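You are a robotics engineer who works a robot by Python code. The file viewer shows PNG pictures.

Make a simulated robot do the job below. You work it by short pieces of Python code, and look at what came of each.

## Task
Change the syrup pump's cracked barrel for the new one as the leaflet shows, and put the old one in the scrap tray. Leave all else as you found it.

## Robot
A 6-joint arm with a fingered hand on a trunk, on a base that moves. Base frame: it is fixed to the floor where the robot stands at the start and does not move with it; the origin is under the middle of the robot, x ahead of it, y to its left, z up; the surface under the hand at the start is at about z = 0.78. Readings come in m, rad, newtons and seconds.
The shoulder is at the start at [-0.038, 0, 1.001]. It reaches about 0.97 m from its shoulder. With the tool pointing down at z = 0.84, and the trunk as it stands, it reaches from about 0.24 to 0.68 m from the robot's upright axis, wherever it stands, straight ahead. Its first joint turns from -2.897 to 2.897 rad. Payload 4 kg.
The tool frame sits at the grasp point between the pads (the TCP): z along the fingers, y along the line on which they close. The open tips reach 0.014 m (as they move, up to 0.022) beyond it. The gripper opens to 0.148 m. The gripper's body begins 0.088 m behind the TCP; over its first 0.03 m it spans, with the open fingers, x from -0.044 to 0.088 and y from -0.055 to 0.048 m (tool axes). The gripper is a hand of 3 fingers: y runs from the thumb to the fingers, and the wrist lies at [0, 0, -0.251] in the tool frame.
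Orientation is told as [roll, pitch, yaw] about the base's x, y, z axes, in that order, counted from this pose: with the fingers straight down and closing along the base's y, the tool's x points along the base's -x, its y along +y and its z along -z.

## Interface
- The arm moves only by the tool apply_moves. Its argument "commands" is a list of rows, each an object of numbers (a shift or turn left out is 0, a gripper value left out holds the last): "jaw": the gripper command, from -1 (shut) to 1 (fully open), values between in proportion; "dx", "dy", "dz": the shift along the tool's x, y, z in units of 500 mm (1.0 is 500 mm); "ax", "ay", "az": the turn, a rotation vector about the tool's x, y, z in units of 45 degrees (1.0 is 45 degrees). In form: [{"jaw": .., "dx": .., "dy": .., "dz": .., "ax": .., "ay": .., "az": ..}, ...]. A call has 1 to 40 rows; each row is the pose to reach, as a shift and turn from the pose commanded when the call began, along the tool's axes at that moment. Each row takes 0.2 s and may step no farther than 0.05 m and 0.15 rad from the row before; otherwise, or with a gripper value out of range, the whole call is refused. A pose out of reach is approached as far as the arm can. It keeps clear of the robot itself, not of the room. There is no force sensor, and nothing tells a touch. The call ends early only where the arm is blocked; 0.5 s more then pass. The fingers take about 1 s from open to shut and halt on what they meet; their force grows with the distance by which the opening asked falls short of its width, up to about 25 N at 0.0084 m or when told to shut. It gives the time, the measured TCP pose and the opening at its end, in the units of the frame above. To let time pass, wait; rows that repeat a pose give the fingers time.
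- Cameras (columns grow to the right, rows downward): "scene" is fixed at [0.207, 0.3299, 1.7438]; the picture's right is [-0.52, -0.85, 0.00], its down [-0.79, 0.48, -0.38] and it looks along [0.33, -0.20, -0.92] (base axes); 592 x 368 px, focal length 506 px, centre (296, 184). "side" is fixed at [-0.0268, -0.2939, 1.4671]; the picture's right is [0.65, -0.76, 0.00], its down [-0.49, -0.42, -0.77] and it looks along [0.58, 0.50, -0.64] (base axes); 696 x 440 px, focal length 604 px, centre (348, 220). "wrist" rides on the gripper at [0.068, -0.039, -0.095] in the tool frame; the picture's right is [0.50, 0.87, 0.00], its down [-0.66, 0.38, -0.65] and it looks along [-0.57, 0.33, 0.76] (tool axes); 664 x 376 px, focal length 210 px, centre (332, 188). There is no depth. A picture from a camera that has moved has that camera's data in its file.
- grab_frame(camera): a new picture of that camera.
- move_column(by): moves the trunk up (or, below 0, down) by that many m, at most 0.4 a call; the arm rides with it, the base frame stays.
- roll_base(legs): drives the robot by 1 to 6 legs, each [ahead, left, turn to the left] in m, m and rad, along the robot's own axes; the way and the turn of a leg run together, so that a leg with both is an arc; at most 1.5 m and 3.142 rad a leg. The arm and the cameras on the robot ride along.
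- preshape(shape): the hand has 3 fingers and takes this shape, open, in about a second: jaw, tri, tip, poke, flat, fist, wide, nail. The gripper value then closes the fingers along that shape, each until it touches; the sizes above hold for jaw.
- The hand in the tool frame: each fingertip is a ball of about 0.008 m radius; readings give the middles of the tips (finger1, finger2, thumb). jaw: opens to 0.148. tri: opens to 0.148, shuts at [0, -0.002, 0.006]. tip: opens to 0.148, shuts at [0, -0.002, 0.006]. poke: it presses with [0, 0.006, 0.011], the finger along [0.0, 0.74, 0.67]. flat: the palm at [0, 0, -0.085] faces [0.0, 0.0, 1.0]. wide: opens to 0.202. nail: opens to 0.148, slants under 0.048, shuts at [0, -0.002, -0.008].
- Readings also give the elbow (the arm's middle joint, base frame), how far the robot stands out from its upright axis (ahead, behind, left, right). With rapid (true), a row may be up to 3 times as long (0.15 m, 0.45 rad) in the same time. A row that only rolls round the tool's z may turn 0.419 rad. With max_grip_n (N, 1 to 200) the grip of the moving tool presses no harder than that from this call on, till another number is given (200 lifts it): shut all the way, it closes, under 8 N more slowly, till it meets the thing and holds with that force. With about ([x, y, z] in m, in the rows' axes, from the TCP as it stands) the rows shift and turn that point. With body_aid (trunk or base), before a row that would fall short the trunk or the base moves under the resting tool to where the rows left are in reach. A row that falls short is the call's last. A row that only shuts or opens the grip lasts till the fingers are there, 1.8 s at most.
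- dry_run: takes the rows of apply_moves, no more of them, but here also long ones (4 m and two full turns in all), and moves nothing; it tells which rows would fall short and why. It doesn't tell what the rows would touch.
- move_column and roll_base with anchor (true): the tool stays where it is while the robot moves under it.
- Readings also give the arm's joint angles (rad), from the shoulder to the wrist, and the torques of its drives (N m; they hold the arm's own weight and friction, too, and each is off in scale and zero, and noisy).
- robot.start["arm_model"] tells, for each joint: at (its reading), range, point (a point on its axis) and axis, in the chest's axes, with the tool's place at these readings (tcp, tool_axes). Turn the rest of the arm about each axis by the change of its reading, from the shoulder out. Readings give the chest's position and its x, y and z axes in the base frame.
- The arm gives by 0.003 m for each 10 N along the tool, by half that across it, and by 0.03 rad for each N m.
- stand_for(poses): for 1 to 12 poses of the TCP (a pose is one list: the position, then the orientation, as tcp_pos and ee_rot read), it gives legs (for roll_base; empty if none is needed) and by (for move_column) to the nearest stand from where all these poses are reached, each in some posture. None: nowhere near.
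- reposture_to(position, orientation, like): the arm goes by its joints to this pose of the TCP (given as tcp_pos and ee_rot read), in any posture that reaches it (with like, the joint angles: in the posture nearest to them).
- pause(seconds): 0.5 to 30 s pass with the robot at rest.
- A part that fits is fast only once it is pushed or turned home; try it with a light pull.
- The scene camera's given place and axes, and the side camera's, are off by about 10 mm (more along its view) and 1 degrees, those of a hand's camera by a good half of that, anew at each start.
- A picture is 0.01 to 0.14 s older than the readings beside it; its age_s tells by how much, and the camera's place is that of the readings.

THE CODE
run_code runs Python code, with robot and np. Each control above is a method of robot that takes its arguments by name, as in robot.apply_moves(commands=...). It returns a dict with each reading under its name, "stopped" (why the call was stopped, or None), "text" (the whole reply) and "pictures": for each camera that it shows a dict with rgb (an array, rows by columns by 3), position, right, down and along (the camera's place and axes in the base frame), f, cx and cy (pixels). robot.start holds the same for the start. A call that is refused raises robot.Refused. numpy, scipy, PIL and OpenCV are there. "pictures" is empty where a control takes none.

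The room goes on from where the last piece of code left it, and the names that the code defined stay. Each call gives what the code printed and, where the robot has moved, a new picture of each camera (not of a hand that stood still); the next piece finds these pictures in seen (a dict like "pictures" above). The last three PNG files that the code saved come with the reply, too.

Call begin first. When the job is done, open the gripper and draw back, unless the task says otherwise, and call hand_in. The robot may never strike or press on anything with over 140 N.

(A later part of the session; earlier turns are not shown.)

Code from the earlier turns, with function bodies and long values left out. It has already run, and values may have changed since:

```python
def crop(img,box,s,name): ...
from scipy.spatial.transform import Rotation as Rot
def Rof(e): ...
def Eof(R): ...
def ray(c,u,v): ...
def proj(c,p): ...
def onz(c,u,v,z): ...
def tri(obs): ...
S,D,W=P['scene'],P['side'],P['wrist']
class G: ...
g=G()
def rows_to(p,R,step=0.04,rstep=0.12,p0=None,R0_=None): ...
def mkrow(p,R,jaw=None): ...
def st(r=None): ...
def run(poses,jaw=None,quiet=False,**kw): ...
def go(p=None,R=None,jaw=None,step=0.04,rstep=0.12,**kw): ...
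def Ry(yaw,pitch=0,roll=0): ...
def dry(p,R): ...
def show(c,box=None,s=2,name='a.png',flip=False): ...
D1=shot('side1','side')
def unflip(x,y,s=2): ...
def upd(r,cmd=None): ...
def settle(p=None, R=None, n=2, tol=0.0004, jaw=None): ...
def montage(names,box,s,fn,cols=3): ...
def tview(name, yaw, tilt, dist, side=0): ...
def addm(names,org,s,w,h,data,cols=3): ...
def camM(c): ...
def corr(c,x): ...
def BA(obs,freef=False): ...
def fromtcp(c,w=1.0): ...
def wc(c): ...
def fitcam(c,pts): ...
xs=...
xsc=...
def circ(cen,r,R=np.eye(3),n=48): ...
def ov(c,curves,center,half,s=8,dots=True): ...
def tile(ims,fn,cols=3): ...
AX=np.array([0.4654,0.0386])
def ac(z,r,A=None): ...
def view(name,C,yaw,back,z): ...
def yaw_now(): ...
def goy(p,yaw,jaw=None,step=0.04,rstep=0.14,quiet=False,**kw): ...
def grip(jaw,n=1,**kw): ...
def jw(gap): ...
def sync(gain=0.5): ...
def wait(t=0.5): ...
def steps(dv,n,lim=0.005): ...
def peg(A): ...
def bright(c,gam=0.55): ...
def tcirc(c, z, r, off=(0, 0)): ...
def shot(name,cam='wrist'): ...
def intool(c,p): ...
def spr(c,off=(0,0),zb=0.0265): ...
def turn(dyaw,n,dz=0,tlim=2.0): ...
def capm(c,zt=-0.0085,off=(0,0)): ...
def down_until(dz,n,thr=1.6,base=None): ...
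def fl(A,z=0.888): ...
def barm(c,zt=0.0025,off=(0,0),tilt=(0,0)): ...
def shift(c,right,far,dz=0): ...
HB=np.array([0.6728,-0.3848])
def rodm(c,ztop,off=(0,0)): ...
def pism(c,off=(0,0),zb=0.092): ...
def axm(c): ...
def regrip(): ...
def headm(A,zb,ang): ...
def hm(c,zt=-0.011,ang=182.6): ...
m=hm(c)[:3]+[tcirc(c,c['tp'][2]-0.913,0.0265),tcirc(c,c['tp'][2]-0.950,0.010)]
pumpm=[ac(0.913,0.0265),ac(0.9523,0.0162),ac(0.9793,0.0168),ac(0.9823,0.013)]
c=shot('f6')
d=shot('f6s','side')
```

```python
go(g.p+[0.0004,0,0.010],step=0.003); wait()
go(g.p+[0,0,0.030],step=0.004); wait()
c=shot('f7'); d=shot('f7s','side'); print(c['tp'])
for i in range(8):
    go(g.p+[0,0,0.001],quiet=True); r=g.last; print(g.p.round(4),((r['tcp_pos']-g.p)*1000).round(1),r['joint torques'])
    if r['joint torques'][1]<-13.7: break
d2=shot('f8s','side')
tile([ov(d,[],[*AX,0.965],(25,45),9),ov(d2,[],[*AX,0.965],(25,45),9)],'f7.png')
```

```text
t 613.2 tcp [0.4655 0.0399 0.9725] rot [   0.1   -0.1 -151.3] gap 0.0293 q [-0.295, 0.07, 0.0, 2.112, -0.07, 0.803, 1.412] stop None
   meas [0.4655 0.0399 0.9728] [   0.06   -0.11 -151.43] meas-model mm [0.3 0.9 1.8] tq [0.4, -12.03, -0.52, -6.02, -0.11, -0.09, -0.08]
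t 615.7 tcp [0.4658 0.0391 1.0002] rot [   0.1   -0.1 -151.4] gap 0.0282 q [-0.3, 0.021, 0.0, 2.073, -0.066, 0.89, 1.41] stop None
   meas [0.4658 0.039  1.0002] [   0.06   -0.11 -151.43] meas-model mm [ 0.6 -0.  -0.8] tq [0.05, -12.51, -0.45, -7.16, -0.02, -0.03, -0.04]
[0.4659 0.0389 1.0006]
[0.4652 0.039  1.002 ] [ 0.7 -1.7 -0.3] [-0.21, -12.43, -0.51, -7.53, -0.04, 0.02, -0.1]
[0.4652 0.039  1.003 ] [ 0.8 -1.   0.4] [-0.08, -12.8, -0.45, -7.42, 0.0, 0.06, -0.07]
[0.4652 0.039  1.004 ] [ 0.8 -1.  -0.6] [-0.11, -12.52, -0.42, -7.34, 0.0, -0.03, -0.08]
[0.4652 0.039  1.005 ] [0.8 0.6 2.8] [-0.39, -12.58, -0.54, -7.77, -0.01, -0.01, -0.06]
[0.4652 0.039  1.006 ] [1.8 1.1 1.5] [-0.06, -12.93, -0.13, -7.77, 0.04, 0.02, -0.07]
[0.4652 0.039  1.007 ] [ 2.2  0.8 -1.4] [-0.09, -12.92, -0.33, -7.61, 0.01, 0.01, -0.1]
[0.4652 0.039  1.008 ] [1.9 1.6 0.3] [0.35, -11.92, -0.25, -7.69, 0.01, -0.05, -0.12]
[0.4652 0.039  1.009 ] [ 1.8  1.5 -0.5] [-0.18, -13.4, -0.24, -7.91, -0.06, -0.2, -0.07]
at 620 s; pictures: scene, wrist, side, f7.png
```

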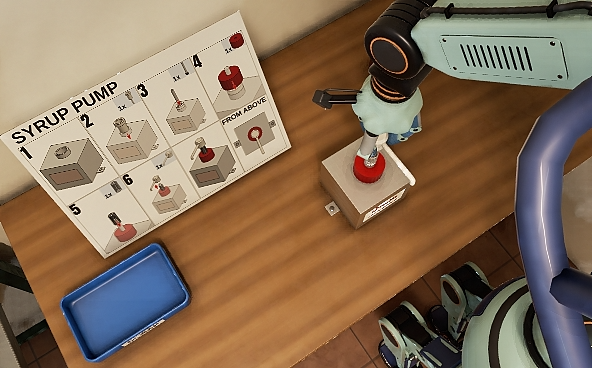

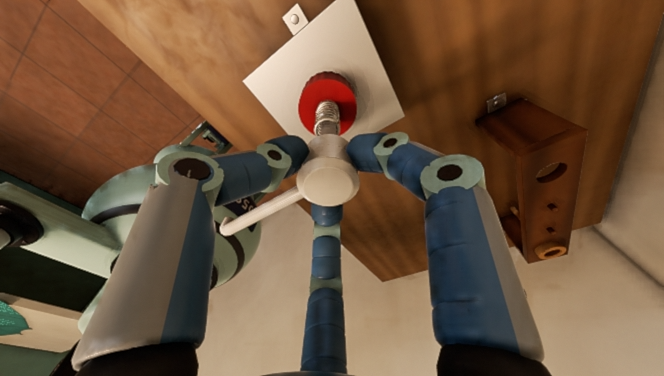

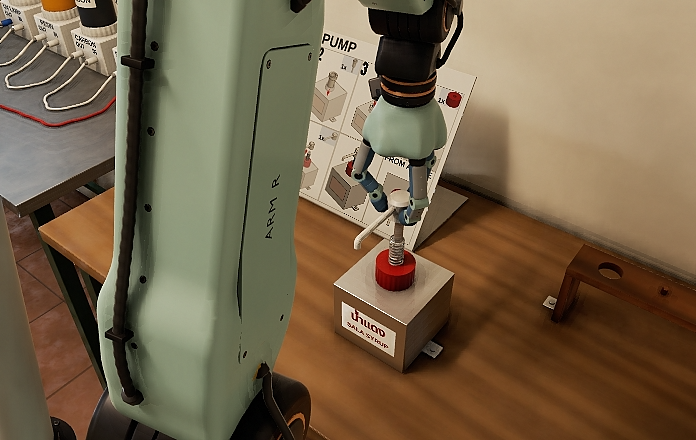

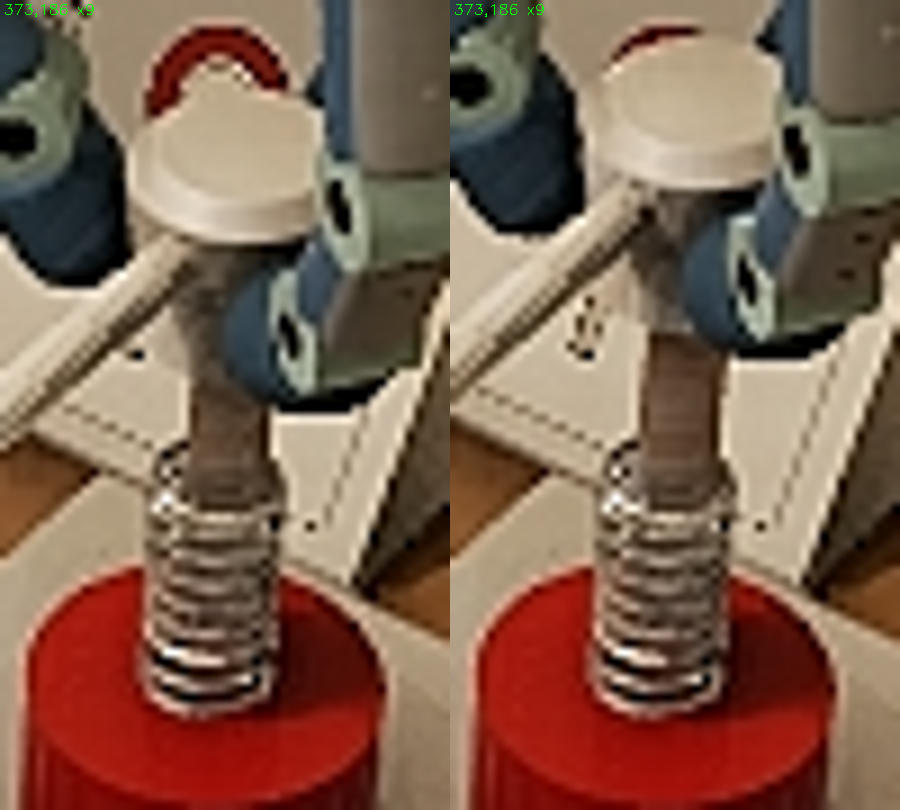

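```python
go([g.p[0]-0.0005,g.p[1]-0.0003,0.974],step=0.004); wait()
hit=down_until(0.0015,10,thr=7.0,base=-13.0)
go([g.p[0],g.p[1],0.9700],step=0.003); wait()
grip(jw(0.036),2); grip(jw(0.06),2); wait()
c=shot('f9'); d=shot('f9s','side')
tile([ov(c,headm(AX,0.9523,182.4)+[ac(0.913,0.0265)],[*(AX-[0.025,0]),0.96],(85,70),7)],'f9.png')
go(g.p+[0,0,0.07],step=0.015)
d=shot('f10s','side')
tile([ov(corr(D1,xs),[],[*(AX-[0.02,0]),0.945],(42,50),8),ov(d,[],[*(AX-[0.02,0]),0.945],(42,50),8)],'f10.png')
```

```text
t 621.9 tcp [0.4658 0.0396 0.973 ] rot [   0.1   -0.1 -151.4] gap 0.0285 q [-0.297, 0.063, 0.0, 2.11, -0.07, 0.812, 1.414] stop None
   meas [0.4657 0.0395 0.9733] [   0.06    0.   -151.43] meas-model mm [ 1.   0.8 -0.7] tq [-0.19, -13.45, -0.27, -6.84, 0.01, 0.09, -0.08]
[0.4647 0.0387 0.9725] [-0.3  1.1 -0.1] [   0.1    0.  -151.4] [-0.4, -12.97, -0.11, -6.44, -0.02, -0.02, -0.07] 0.0285
[0.4647 0.0387 0.971 ] [1.6 1.1 0.7] [   0.1    0.  -151.4] [-0.37, -12.73, -0.34, -5.98, -0.11, -0.03, -0.06] 0.0285
[0.4647 0.0387 0.9695] [1.6 1.  2. ] [   0.2    0.  -151.4] [0.0, -12.03, -0.44, -5.46, 0.03, -0.03, -0.09] 0.0285
[0.4647 0.0387 0.968 ] [-1.3 -0.2  2.6] [   0.1    0.  -151.4] [0.41, -10.63, -0.18, -4.56, -0.05, 0.15, -0.11] 0.0284
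[0.4647 0.0387 0.9665] [ 0.5 -0.5  4.1] [   0.2    0.  -151.4] [-0.23, -8.95, -0.24, -3.68, 0.02, -0.17, 0.01] 0.0284
[0.4647 0.0387 0.965 ] [1.7 1.2 5.7] [   0.2    0.  -151.4] [0.01, -7.55, -0.51, -3.29, -0.04, -0.39, -0.01] 0.0284
[0.4647 0.0387 0.9635] [1.2 1.1 6.7] [   0.2    0.  -151.4] [0.04, -6.82, -0.51, -2.63, -0.02, -0.26, -0.09] 0.0284
[0.4647 0.0387 0.962 ] [0.7 0.4 8. ] [   0.2    0.  -151.4] [1.03, -4.89, -0.03, -2.16, -0.14, -0.53, -0.15] 0.0286
contact
t 627.8 tcp [0.4661 0.0388 0.9704] rot [   0.1   -0.1 -151.4] gap 0.0284 q [-0.295, 0.068, 0.0, 2.112, -0.07, 0.803, 1.412] stop None
   meas [0.4661 0.0388 0.9704] [   0.06   -0.06 -151.38] meas-model mm [1.4 0.1 0.4] tq [0.14, -11.36, -0.36, -5.87, -0.09, -0.08, -0.1]
jaw -0.514 gap 0.0348 tips [[0.021, 0.0134, 0.0055], [-0.0203, 0.0125, 0.0051], [0.0011, -0.0232, 0.0051]] None
jaw -0.189 gap 0.0585 tips [[0.0328, 0.0188, 0.0065], [-0.0314, 0.0195, 0.0061], [0.0001, -0.0378, 0.0066]] None
   meas [0.4651 0.038  0.9707] [   0.17    0.06 -151.49] meas-model mm [ 0.4 -0.7  0.7] tq [-0.06, -12.62, -0.56, -6.44, 0.02, 0.03, -0.07]
t 632.2 tcp [0.4627 0.0393 1.0439] rot [   0.2    0.1 -151.5] gap 0.0585 q [-0.307, -0.042, 0.0, 2.018, -0.063, 1.007, 1.41] stop None
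at 632 s; pictures: scene, wrist, side, f9.png, f10.png
```

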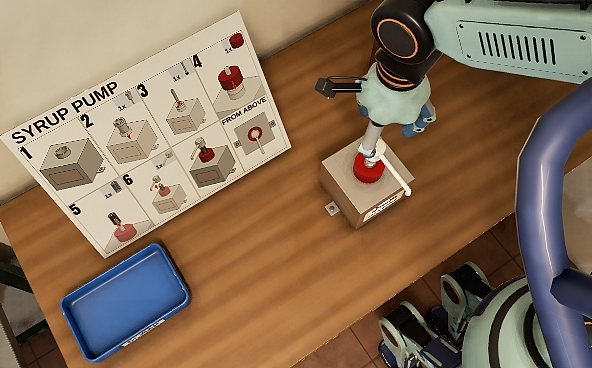

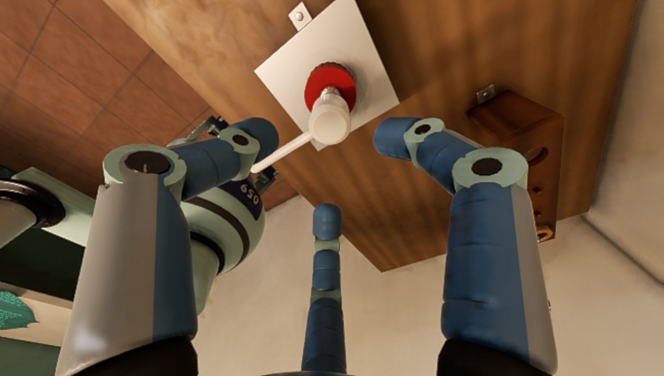

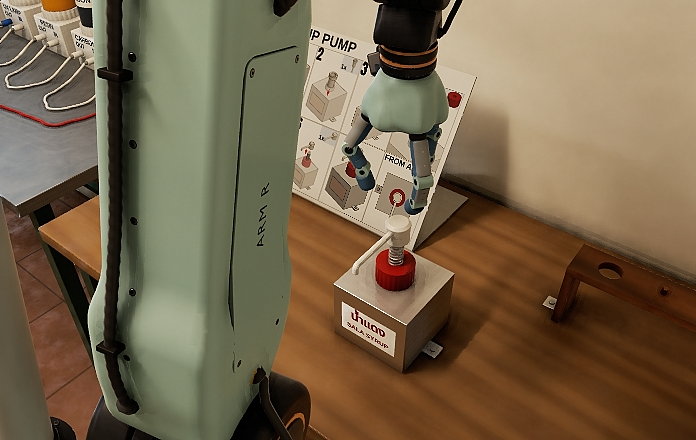

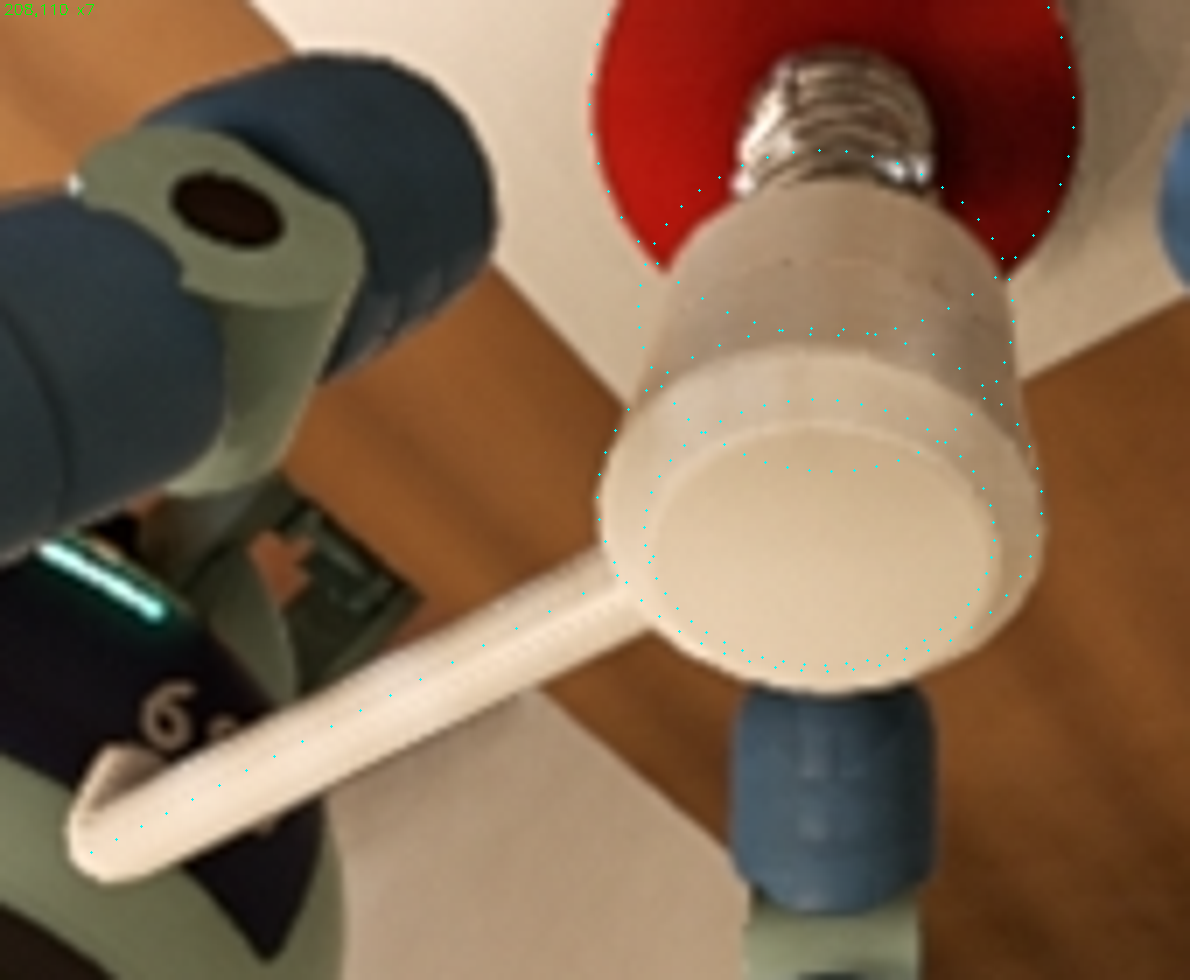

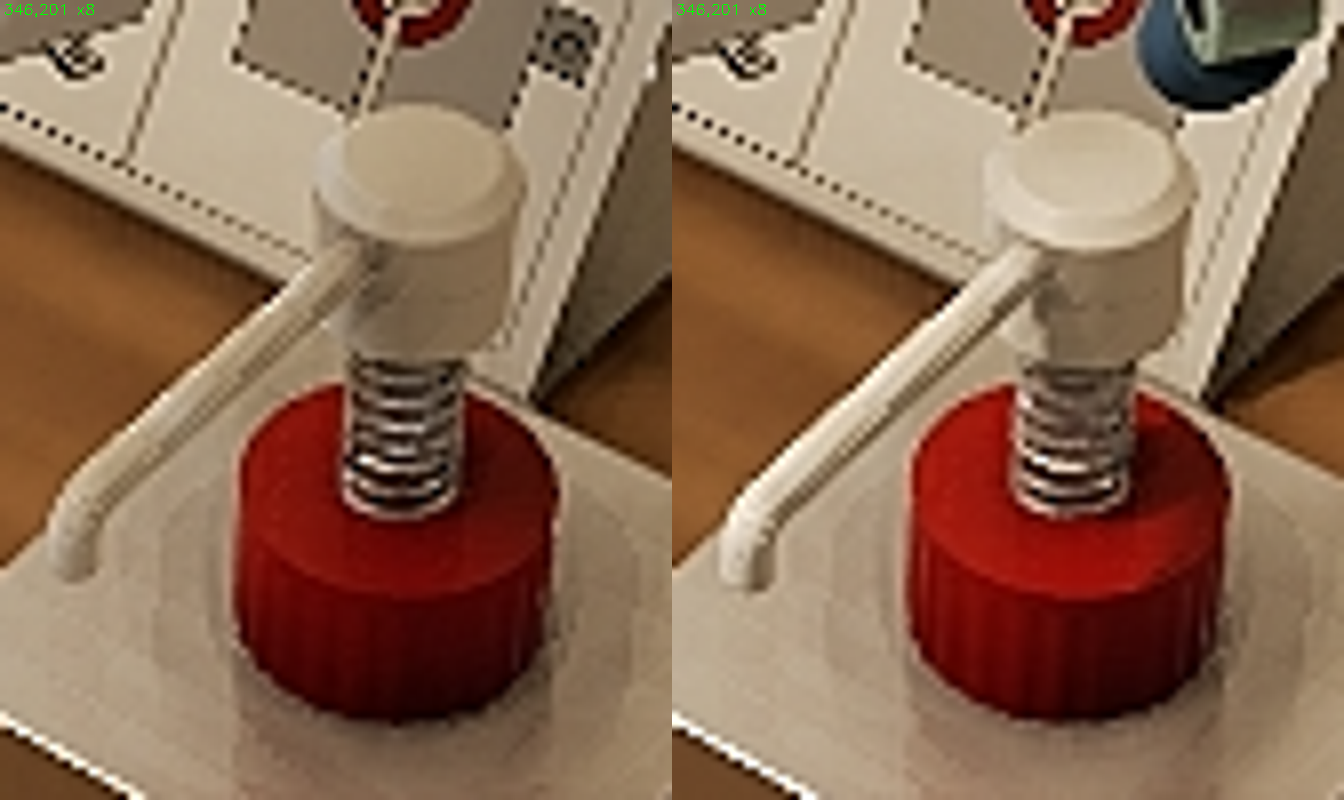

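```python
Sc=corr(S,xsc); Dc=corr(D,xs)
tile([ov(Sc,[],[0.51,0.51,0.80],(75,70),7)],'tr_a.png'); tile([ov(Dc,[],[0.51,0.51,0.80],(70,50),7)],'tr_b.png')
go(g.p+[0,0,0.02]); grip(jw(0.052))
goy([*HB,1.04],-117.4); go([*HB,0.93],step=0.03); wait(); sync(0.5)
c=shot('o0'); print(c['tp'])
tile([ov(bright(c,0.8),fl(HB),[*HB,0.90],(45,45),7)],'o0.png')
```

```text
t 632.9 tcp [0.4637 0.0397 1.0624] rot [   0.2    0.1 -151.5] gap 0.0585 q [-0.312, -0.061, 0.0, 1.981, -0.061, 1.065, 1.412] stop None
jaw -0.297 gap 0.0527 tips [[0.0291, 0.0163, 0.0064], [-0.0293, 0.0162, 0.0057], [-0.0005, -0.0342, 0.0058]] None
t 636.5 tcp [ 0.6733 -0.3831  1.0351] rot [  -0.3    0.  -117.4] gap 0.0512 q [0.527, 0.784, 0.0, 0.712, 0.084, 1.508, -0.045] stop None
t 637.7 tcp [ 0.6745 -0.3834  0.9287] rot [  -0.2   -0.1 -117.5] gap 0.0512 q [0.511, 0.831, 0.0, 0.932, 0.084, 1.239, -0.049] stop None
   meas [ 0.6746 -0.3834  0.929 ] [  -0.11   -0.17 -117.46] meas-model mm [ 1.8  1.4 -1. ] tq [2.16, -26.12, -0.13, -7.71, 0.01, 0.09, -0.08]
[ 0.6746 -0.3834  0.9286]
at 638 s; pictures: scene, wrist, side, tr_a.png, tr_b.png, o0.png
```

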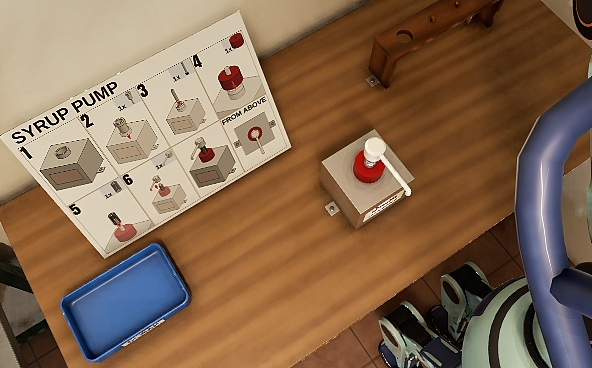

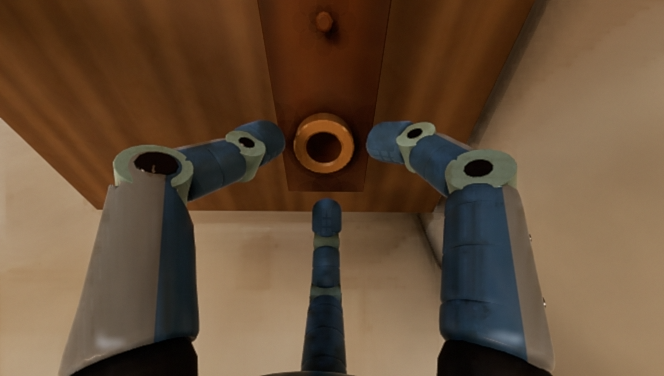

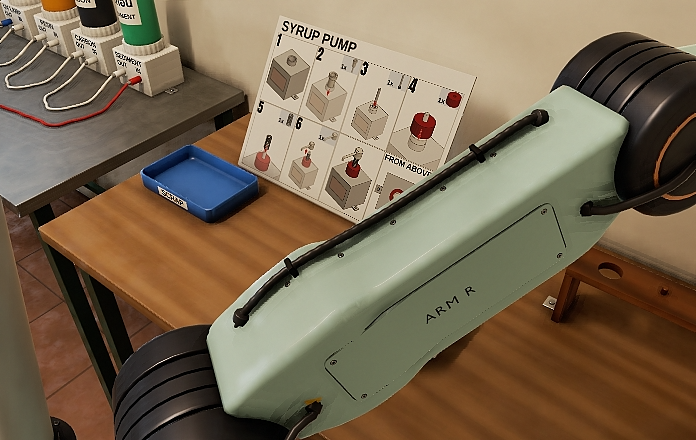

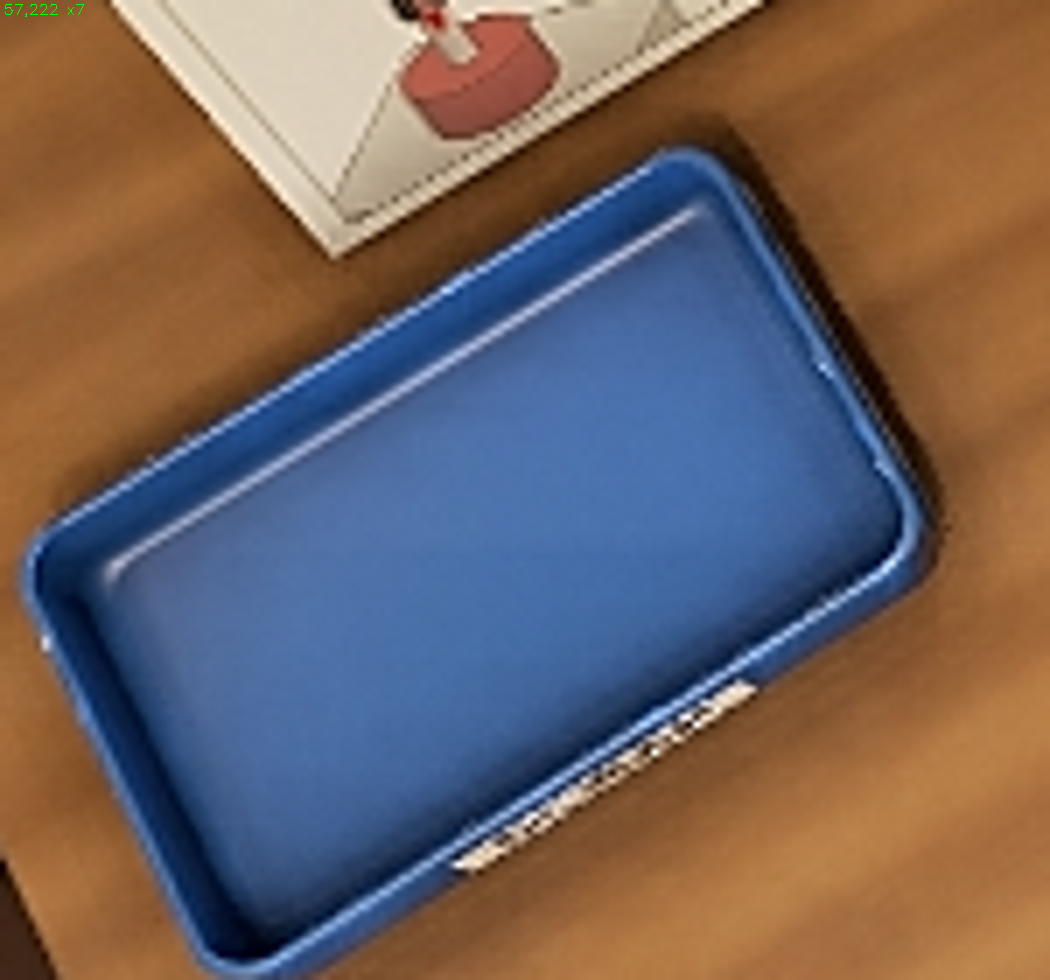

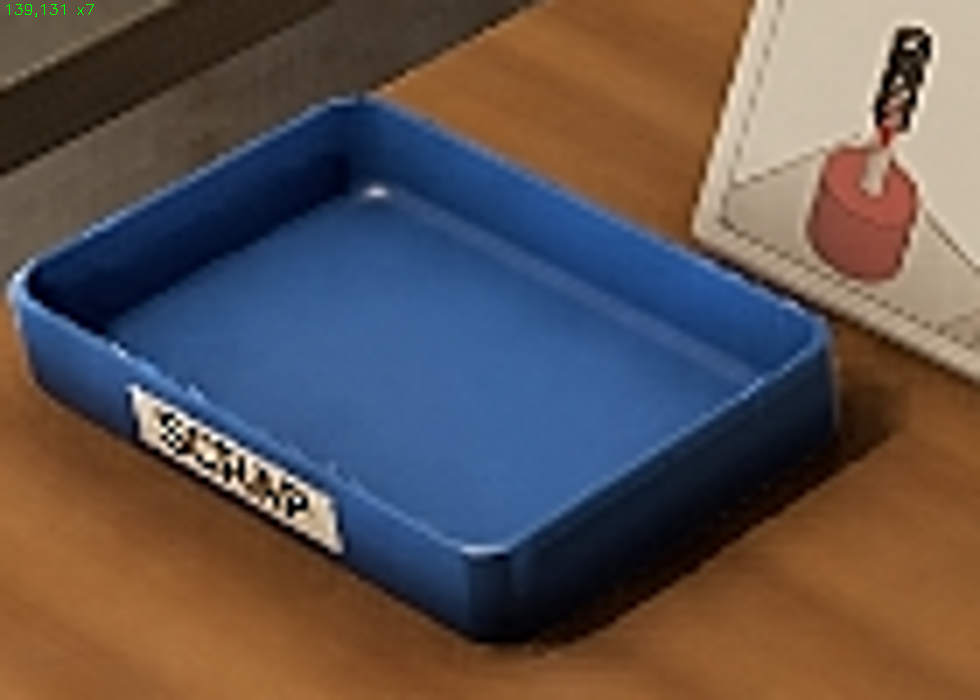

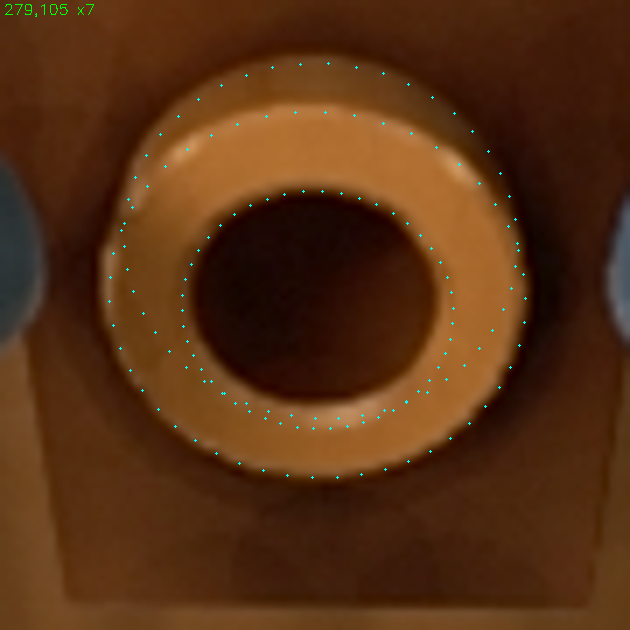

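```python
for n,s_,d_ in [('far-right',(690,155),(826,325)),('near-right',(915,545),(490,550)),('near-left',(230,970),(18,285)),('far-left',(30,560),(355,98))]:
    print(n,tri([(Sc,57+s_[0]/7,222+s_[1]/7),(Dc,139+d_[0]/7,131+d_[1]/7)]))
go([0.6722,-0.3845,0.908],step=0.01); wait()
hit=down_until(0.001,8,thr=1.0,base=g.last['joint torques'][1])
grip(-1,2,max_grip_n=14); wait()
steps([0,0,0.004],3,lim=0.006)
c0=shot('o1')
go(g.p+[0,0,0.05],step=0.008); go([g.p[0],g.p[1],1.04],step=0.012)
c=shot('o2')
tile([ov(bright(c0,0.8),barm(c0),c0['tp']+[0,0,-0.015],(45,60),6),ov(bright(c,0.8),barm(c),c['tp']+[0,0,-0.03],(45,60),6)],'o2.png')
```

```text
far-right (array([0.5645, 0.4339, 0.8148]), [array([-0. , -0.4]), array([-0.3,  0.2])])
near-right (array([0.4441, 0.4284, 0.8127]), [array([-0. , -0.9]), array([-0.8,  0.3])])
near-left (array([0.4375, 0.6179, 0.812 ]), [array([0. , 0.1]), array([ 0.1, -0. ])])
far-left (array([0.5554, 0.6229, 0.8132]), [array([-0. , -0.1]), array([-0.1,  0. ])])
t 639.2 tcp [ 0.672  -0.386   0.9093] rot [  -0.2   -0.2 -117.5] gap 0.0512 q [0.511, 0.843, 0.0, 0.962, 0.086, 1.196, -0.054] stop None
   meas [ 0.6721 -0.3857  0.9095] [  -0.11   -0.17 -117.46] meas-model mm [-0.1 -1.2  1.5] tq [2.19, -26.16, -0.36, -7.93, 0.07, 0.09, -0.05]
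[ 0.6722 -0.3845  0.907 ] [ 1.  -0.1  1.9] [  -0.1   -0.2 -117.5] [2.18, -25.73, -0.37, -7.77, 0.05, 0.05, -0.06] 0.0512
[ 0.6722 -0.3845  0.906 ] [ 1.1 -0.6  2.3] [  -0.1   -0.2 -117.5] [1.99, -25.82, -0.3, -7.66, 0.06, 0.07, -0.07] 0.0512
[ 0.6722 -0.3845  0.905 ] [-0.7 -0.3  1.4] [  -0.1   -0.2 -117.5] [1.99, -25.44, -0.45, -7.69, 0.0, 0.06, -0.07] 0.0512
[ 0.6722 -0.3845  0.904 ] [-0.3 -1.   1.1] [  -0.1   -0.2 -117.5] [1.95, -25.89, -0.22, -7.41, -0.02, 0.02, -0.05] 0.0512
[ 0.6722 -0.3845  0.903 ] [-0.3  0.4  1.3] [  -0.1   -0.2 -117.5] [1.98, -25.87, -0.42, -7.48, 0.01, 0.04, -0.05] 0.0512
[ 0.6722 -0.3845  0.902 ] [-0.3  0.4  2.3] [  -0.1   -0.2 -117.5] [2.28, -26.4, -0.46, -7.66, 0.02, 0.1, -0.08] 0.0512
[ 0.6722 -0.3845  0.901 ] [-0.3 -0.3  3. ] [  -0.1   -0.1 -117.5] [2.55, -24.34, -0.43, -6.9, 0.0, 0.13, -0.1] 0.0512
contact
jaw -1 gap 0.0345 tips [[0.0234, 0.0139, 0.0059], [-0.0238, 0.0128, 0.0051], [-0.0001, -0.0251, 0.0058]] None
   meas [ 0.6723 -0.3842  0.9038] [  -0.11   -0.17 -117.46] meas-model mm [0.1 0.3 2.8] tq [2.49, -25.02, -0.2, -7.46, -0.04, 0.25, -0.05]
[ 0.6722 -0.3845  0.905 ] [0.3 0.1 2.2] [  -0.1   -0.2 -117.5] [2.37, -25.63, -0.41, -8.08, -0.02, 0.2, -0.04] 0.0368
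[ 0.6722 -0.3845  0.909 ] [ 0.  -0.9  2.4] [  -0.1   -0.2 -117.5] [2.21, -26.31, -0.4, -8.03, -0.01, 0.15, -0.07] 0.0368
[ 0.6722 -0.3845  0.913 ] [-1.3 -0.9  1.3] [  -0.1   -0.2 -117.5] [3.02, -25.79, -0.39, -8.2, -0.14, 0.05, -0.07] 0.0368
t 648.1 tcp [ 0.6731 -0.385   0.9627] rot [  -0.1   -0.2 -117.5] gap 0.037 q [0.518, 0.796, 0.0, 0.899, 0.084, 1.306, -0.052] stop None
t 649.9 tcp [ 0.6721 -0.3854  1.0407] rot [  -0.1   -0.2 -117.5] gap 0.037 q [0.529, 0.773, 0.0, 0.717, 0.082, 1.508, -0.045] stop None
at 650 s; pictures: scene, wrist, side, o2.png
```

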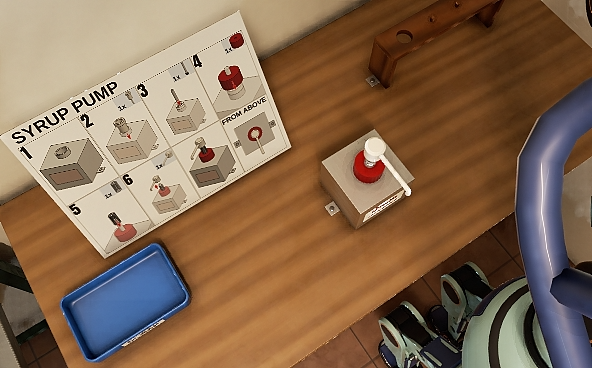

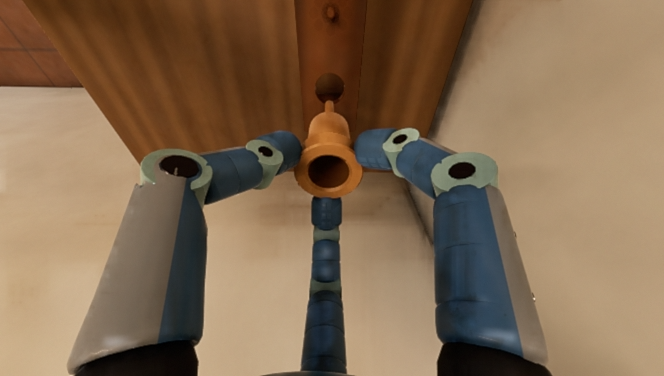

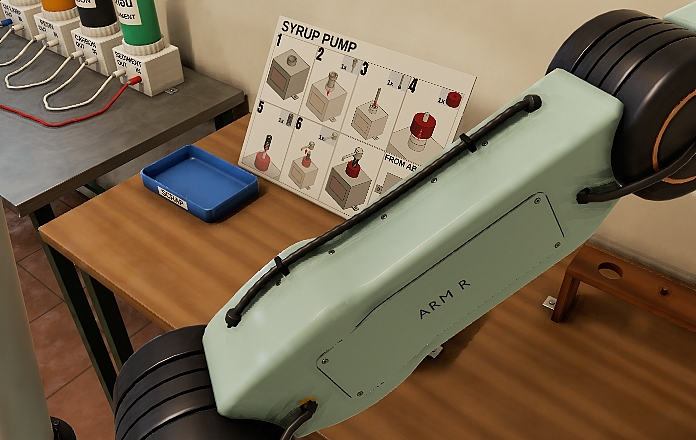

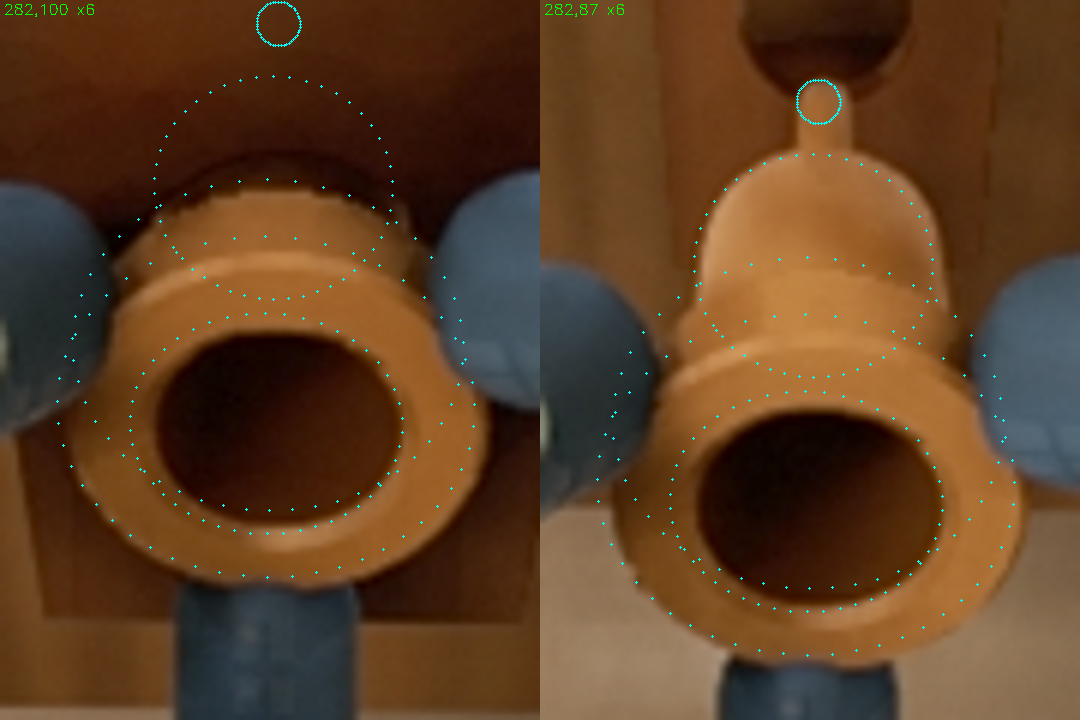

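```python
goy([0.55,-0.28,1.08],-90,step=0.025)
goy([0.48,-0.15,1.15],-58,step=0.025)
go([0.46,0.27,1.15],step=0.03)
go([0.47,0.30,1.05],step=0.025)
def Rt(th): return Rot.from_euler('z',2.3,degrees=True).as_matrix()@Rot.from_euler('x',th,degrees=True).as_matrix()@Ry(-60)
R60=Rt(60); tip=np.array([0.498,0.595,0.790]); pf=tip-0.112*R60[:,2]; print(pf,R60)
path=rows_to(np.array([0.50,0.42,0.98]),Rt(35),0.1,0.3)
path+=rows_to(pf+[0,0,0.06],R60,0.1,0.3,*path[-1]); path+=rows_to(pf,R60,0.1,0.3,*path[-1])
print(robot.dry_run(commands=[mkrow(a,b) for a,b in path])['text'])
```

```text
t 652.0 tcp [ 0.5501 -0.2819  1.0813] rot [ -0.1   0.1 -90. ] gap 0.037 q [0.475, 0.23, 0.0, 1.536, 0.08, 1.23, -0.496] stop None
t 653.9 tcp [ 0.4776 -0.1522  1.1525] rot [ -0.1   0.1 -57.8] gap 0.0371 q [0.243, -0.106, 0.0, 1.759, 0.04, 1.33, -0.81] stop None
t 657.3 tcp [0.4599 0.2695 1.1501] rot [  0.1   0.  -58. ] gap 0.0371 q [-0.815, 0.211, 0.0, 1.407, -0.124, 1.408, 0.271] stop None
t 658.8 tcp [0.47   0.3008 1.0512] rot [  0.2   0.1 -58. ] gap 0.0371 q [-0.819, 0.34, 0.0, 1.504, -0.129, 1.185, 0.304] stop None
[0.5019 0.4981 0.846 ] [[-0.517   0.8553 -0.0348]
 [ 0.4126  0.2846  0.8653]
 [ 0.75    0.433  -0.5   ]]
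every row is in reach
fingertips at the last pose, as now bent (base frame): [[0.501, 0.515, 0.868], [0.523, 0.497, 0.835], [0.48, 0.495, 0.835]]
at 659 s; pictures: scene, wrist, side
```

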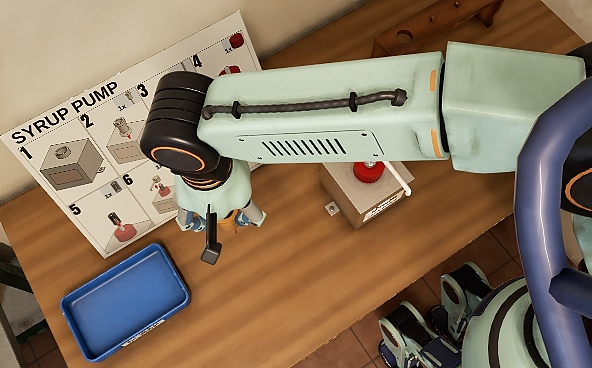

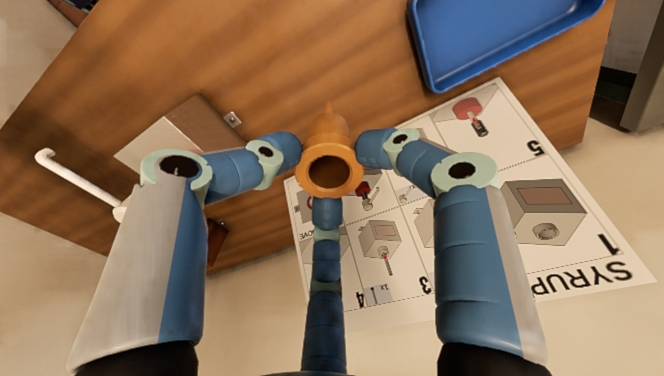

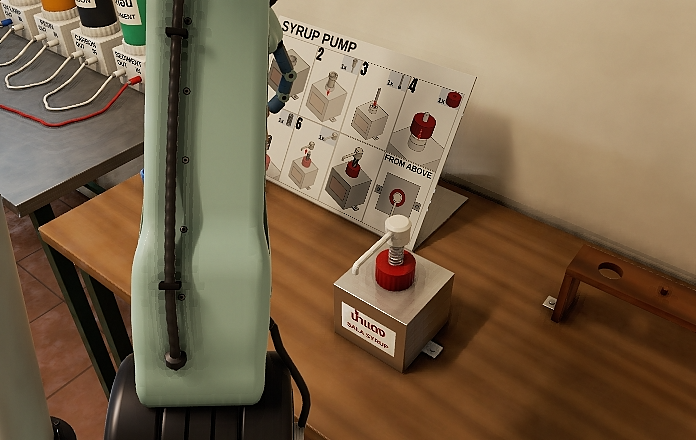

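```python
go([0.50,0.42,0.99],Rt(35),step=0.02,rstep=0.08); print(g.last['elbow'])
go(pf+[0,0,0.06],R60,step=0.015,rstep=0.06); wait(); print(g.last['elbow'])
c=shot('o3'); e=shot('o3c','scene')
tile([ov(e,barm(c),[0.5,0.5,0.85],(90,80),5)],'o3.png')
```

```text
t 660.8 tcp [0.5004 0.418  0.9937] rot [ 19.2  29.6 -52.3] gap 0.0371 q [-0.712, 0.464, 0.0, 1.597, 0.62, 0.665, -0.321] stop None
[0.2843, 0.0619, 1.3678]
t 662.9 tcp [0.4998 0.4983 0.9066] rot [ 41.   48.5 -38.5] gap 0.037 q [-0.686, 0.754, 0.0, 1.621, 1.691, 0.698, -1.372] stop None
   meas [0.4998 0.4982 0.9068] [ 41.02  48.53 -38.5 ] meas-model mm [-2.1  0.1  0.8] tq [-2.05, -23.99, -0.35, -6.23, 0.43, 0.88, -0.02]
[0.3426, 0.1111, 1.2871]
at 663 s; pictures: scene, wrist, side, o3.png
```

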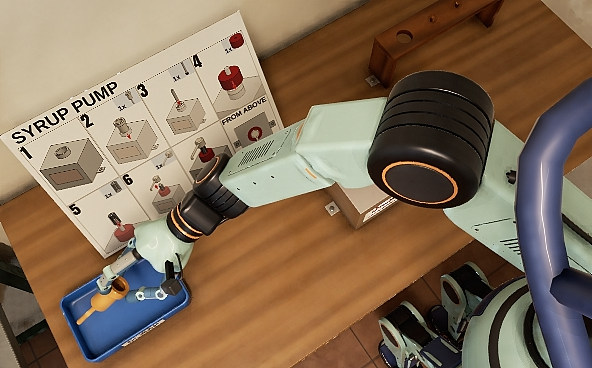

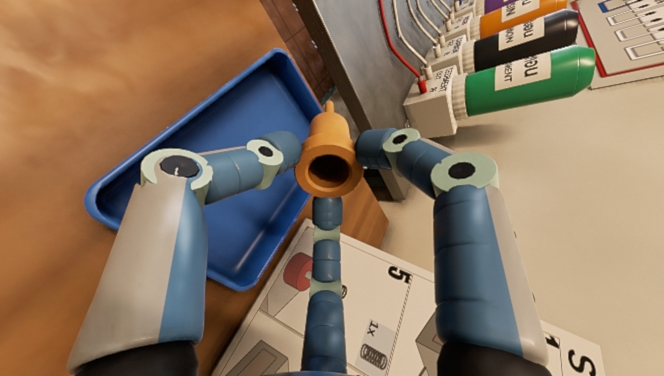

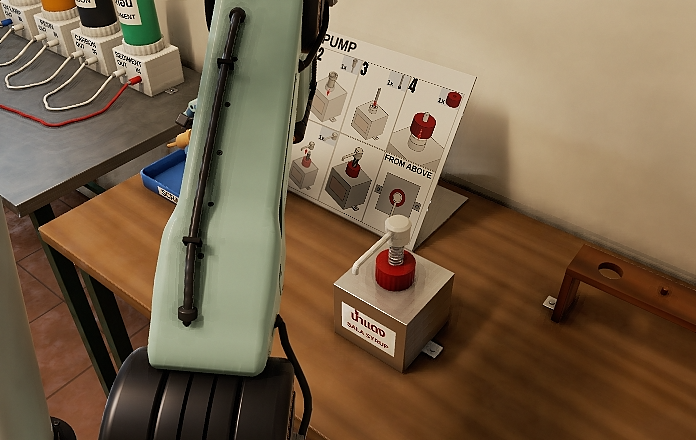

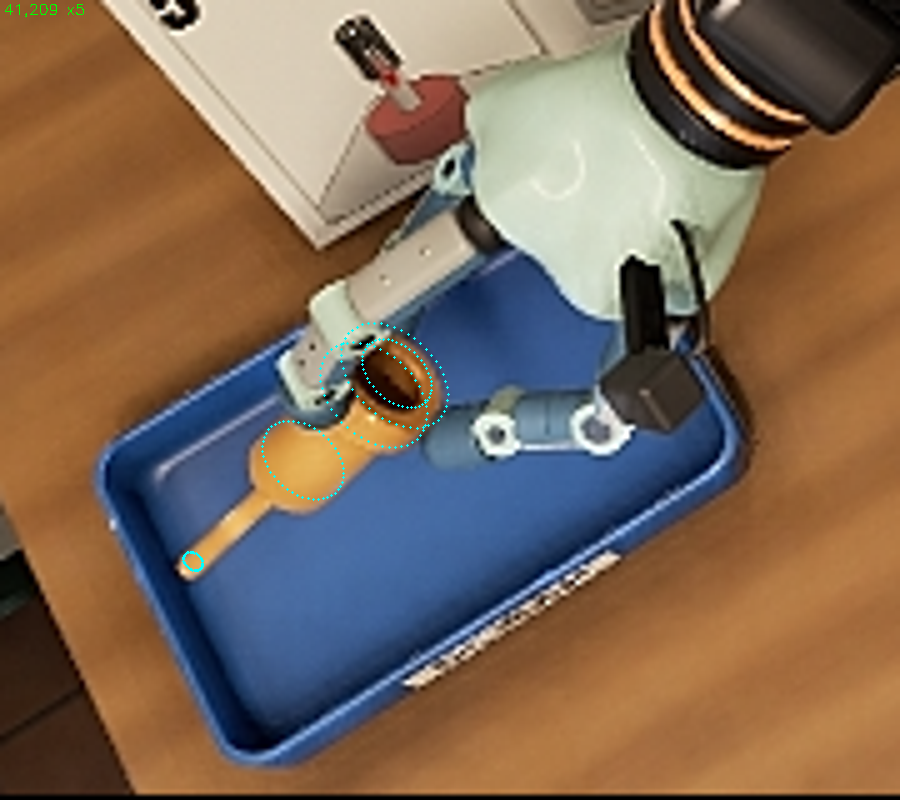

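```python
go(pf+[0,-0.004,0.012],R60,step=0.008); wait()
hit=down_until(0.002,7,thr=1.2,base=g.last['joint torques'][1])
c=shot('o4'); e=shot('o4c','scene')
tile([ov(e,barm(c),[0.5,0.5,0.82],(90,80),5)],'o4.png')
```

```text
t 665.2 tcp [0.502  0.4929 0.8598] rot [ 41.   48.5 -38.5] gap 0.037 q [-0.67, 0.846, 0.0, 1.602, 1.763, 0.719, -1.48] stop None
   meas [0.5016 0.4931 0.86  ] [ 41.02  48.53 -38.5 ] meas-model mm [-0.3 -1.   2. ] tq [-2.02, -24.43, -0.13, -5.91, 0.36, 0.93, 0.01]
[0.5019 0.4941 0.856 ] [-0.9 -1.1  1. ] [ 41.   48.5 -38.5] [-2.05, -23.58, -0.35, -6.09, 0.37, 0.94, -0.03] 0.037
[0.5019 0.4941 0.854 ] [-1.  -0.8  2.4] [ 41.   48.5 -38.5] [-1.78, -24.03, -0.38, -6.14, 0.35, 1.02, -0.02] 0.037
[0.5019 0.4941 0.852 ] [-0.5 -0.6  1.3] [ 41.   48.5 -38.5] [-1.93, -24.09, -0.15, -5.79, 0.41, 1.0, -0.05] 0.037
[0.5019 0.4941 0.85  ] [-1.8 -0.7  2.8] [ 41.   48.5 -38.5] [-1.83, -23.7, -0.5, -6.21, 0.29, 1.07, -0.01] 0.0368
[0.5019 0.4941 0.848 ] [-0.3 -1.4  2.3] [ 41.   48.5 -38.5] [-2.27, -23.67, -0.45, -5.63, 0.43, 0.9, -0.06] 0.0367
[0.5019 0.4941 0.846 ] [-2.2 -0.4  0.9] [ 41.   48.5 -38.5] [-2.34, -24.08, -0.41, -6.04, 0.38, 0.94, -0.08] 0.0367
[0.5019 0.4941 0.844 ] [-1.7 -0.3  2. ] [ 41.   48.5 -38.5] [-2.09, -23.97, -0.44, -6.17, 0.38, 1.02, -0.01] 0.0367
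at 669 s; pictures: scene, wrist, side, o4.png
```

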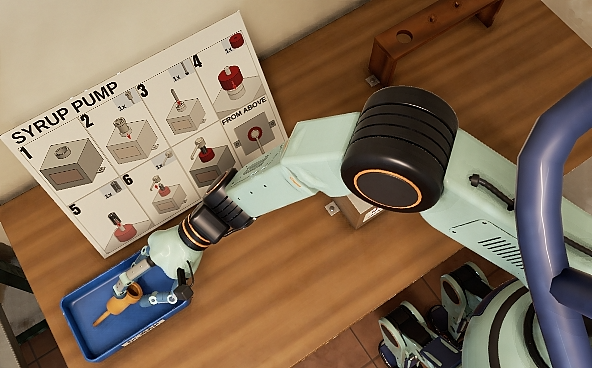

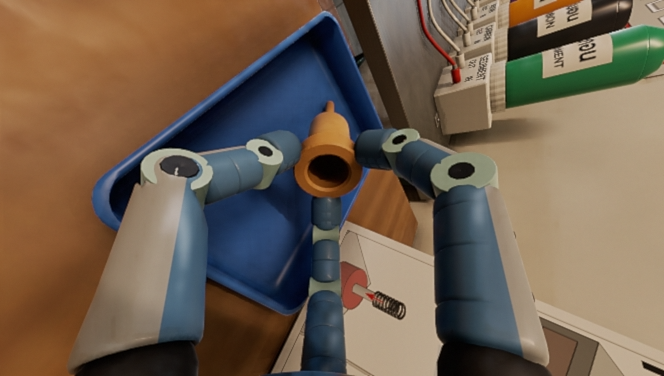

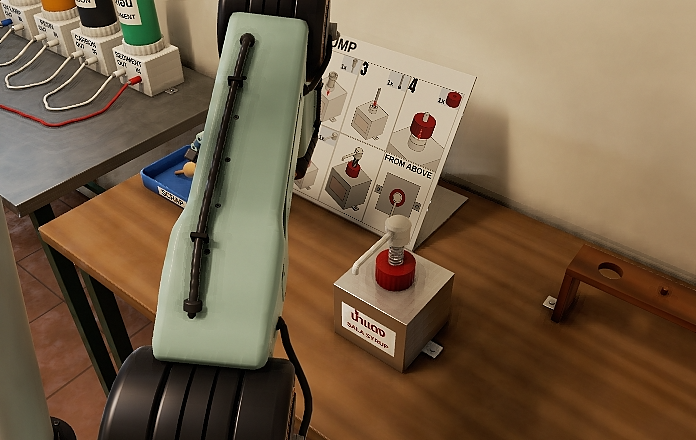

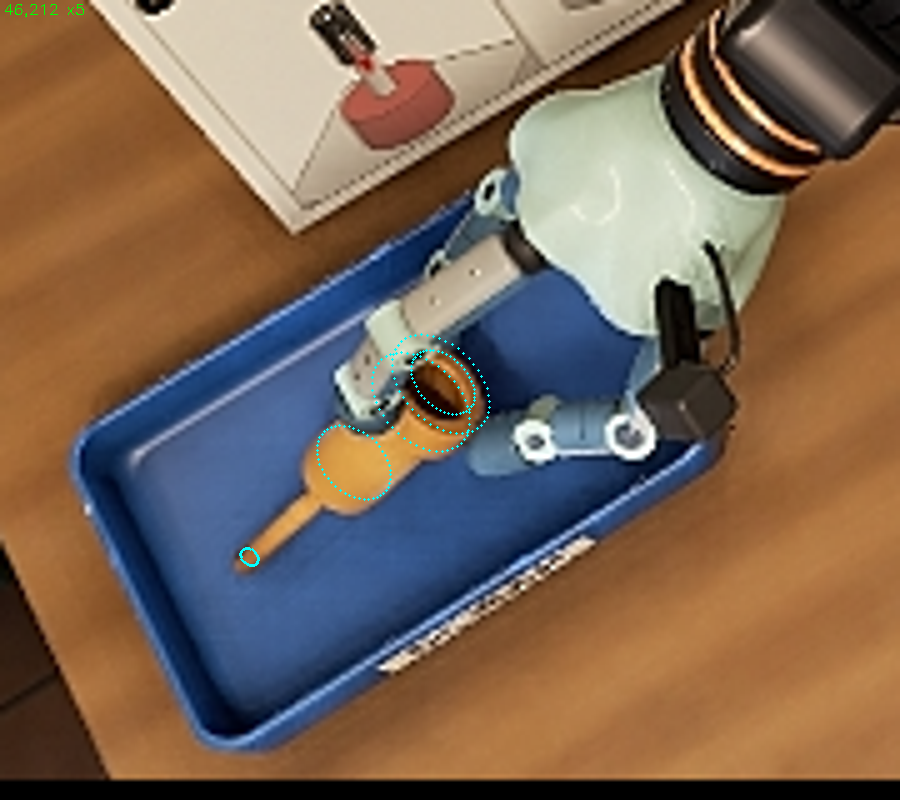

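```python
go(g.p+[0,0,-0.002],quiet=True)
for gp in (0.040,0.044,0.048,0.052,0.057): grip(jw(gp),2)
wait(1.0); e0=shot('o5c','scene')
go(g.p-0.03*R60[:,2]+[0,0,0.01],step=0.008)
go(g.p+[0,-0.02,0.07],step=0.02); wait(2.0)
e=shot('o6c','scene')
tile([ov(e0,[],[0.5,0.52,0.80],(75,70),5),ov(e,[],[0.5,0.52,0.80],(75,70),5)],'o6.png')
```

```text
jaw -0.459 gap 0.0395 tips [[0.0243, 0.0136, 0.0057], [-0.0233, 0.014, 0.007], [0.0002, -0.0256, 0.0067]] None
jaw -0.405 gap 0.042 tips [[0.0236, 0.0148, 0.0051], [-0.0255, 0.0139, 0.0059], [-0.0002, -0.027, 0.0057]] None
jaw -0.351 gap 0.0485 tips [[0.0271, 0.0165, 0.0047], [-0.0266, 0.0165, 0.006], [0.0006, -0.032, 0.0061]] None
jaw -0.297 gap 0.0521 tips [[0.0287, 0.0173, 0.0061], [-0.0293, 0.0171, 0.006], [-0.0004, -0.0329, 0.0059]] None
jaw -0.23 gap 0.0578 tips [[0.031, 0.0179, 0.0051], [-0.0316, 0.0178, 0.0061], [0.0005, -0.0376, 0.0061]] None
   meas [0.5001 0.4947 0.8443] [ 41.02  48.53 -38.5 ] meas-model mm [-1.8  0.6  2.3] tq [-2.15, -24.24, -0.41, -5.57, 0.34, 0.95, -0.06]
t 676.5 tcp [0.5024 0.4674 0.8698] rot [ 41.   48.5 -38.5] gap 0.0577 q [-0.632, 0.798, 0.0, 1.674, 1.752, 0.747, -1.506] stop None
t 677.8 tcp [0.5023 0.4463 0.9384] rot [ 41.   48.5 -38.5] gap 0.0577 q [-0.611, 0.63, 0.0, 1.749, 1.637, 0.749, -1.37] stop None
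   meas [0.5026 0.4464 0.9384] [ 41.02  48.47 -38.62] meas-model mm [-0.3 -1.7  1.4] tq [-1.48, -21.65, -0.36, -6.23, 0.4, 0.82, -0.03]
at 680 s; pictures: scene, wrist, side, o6.png
```

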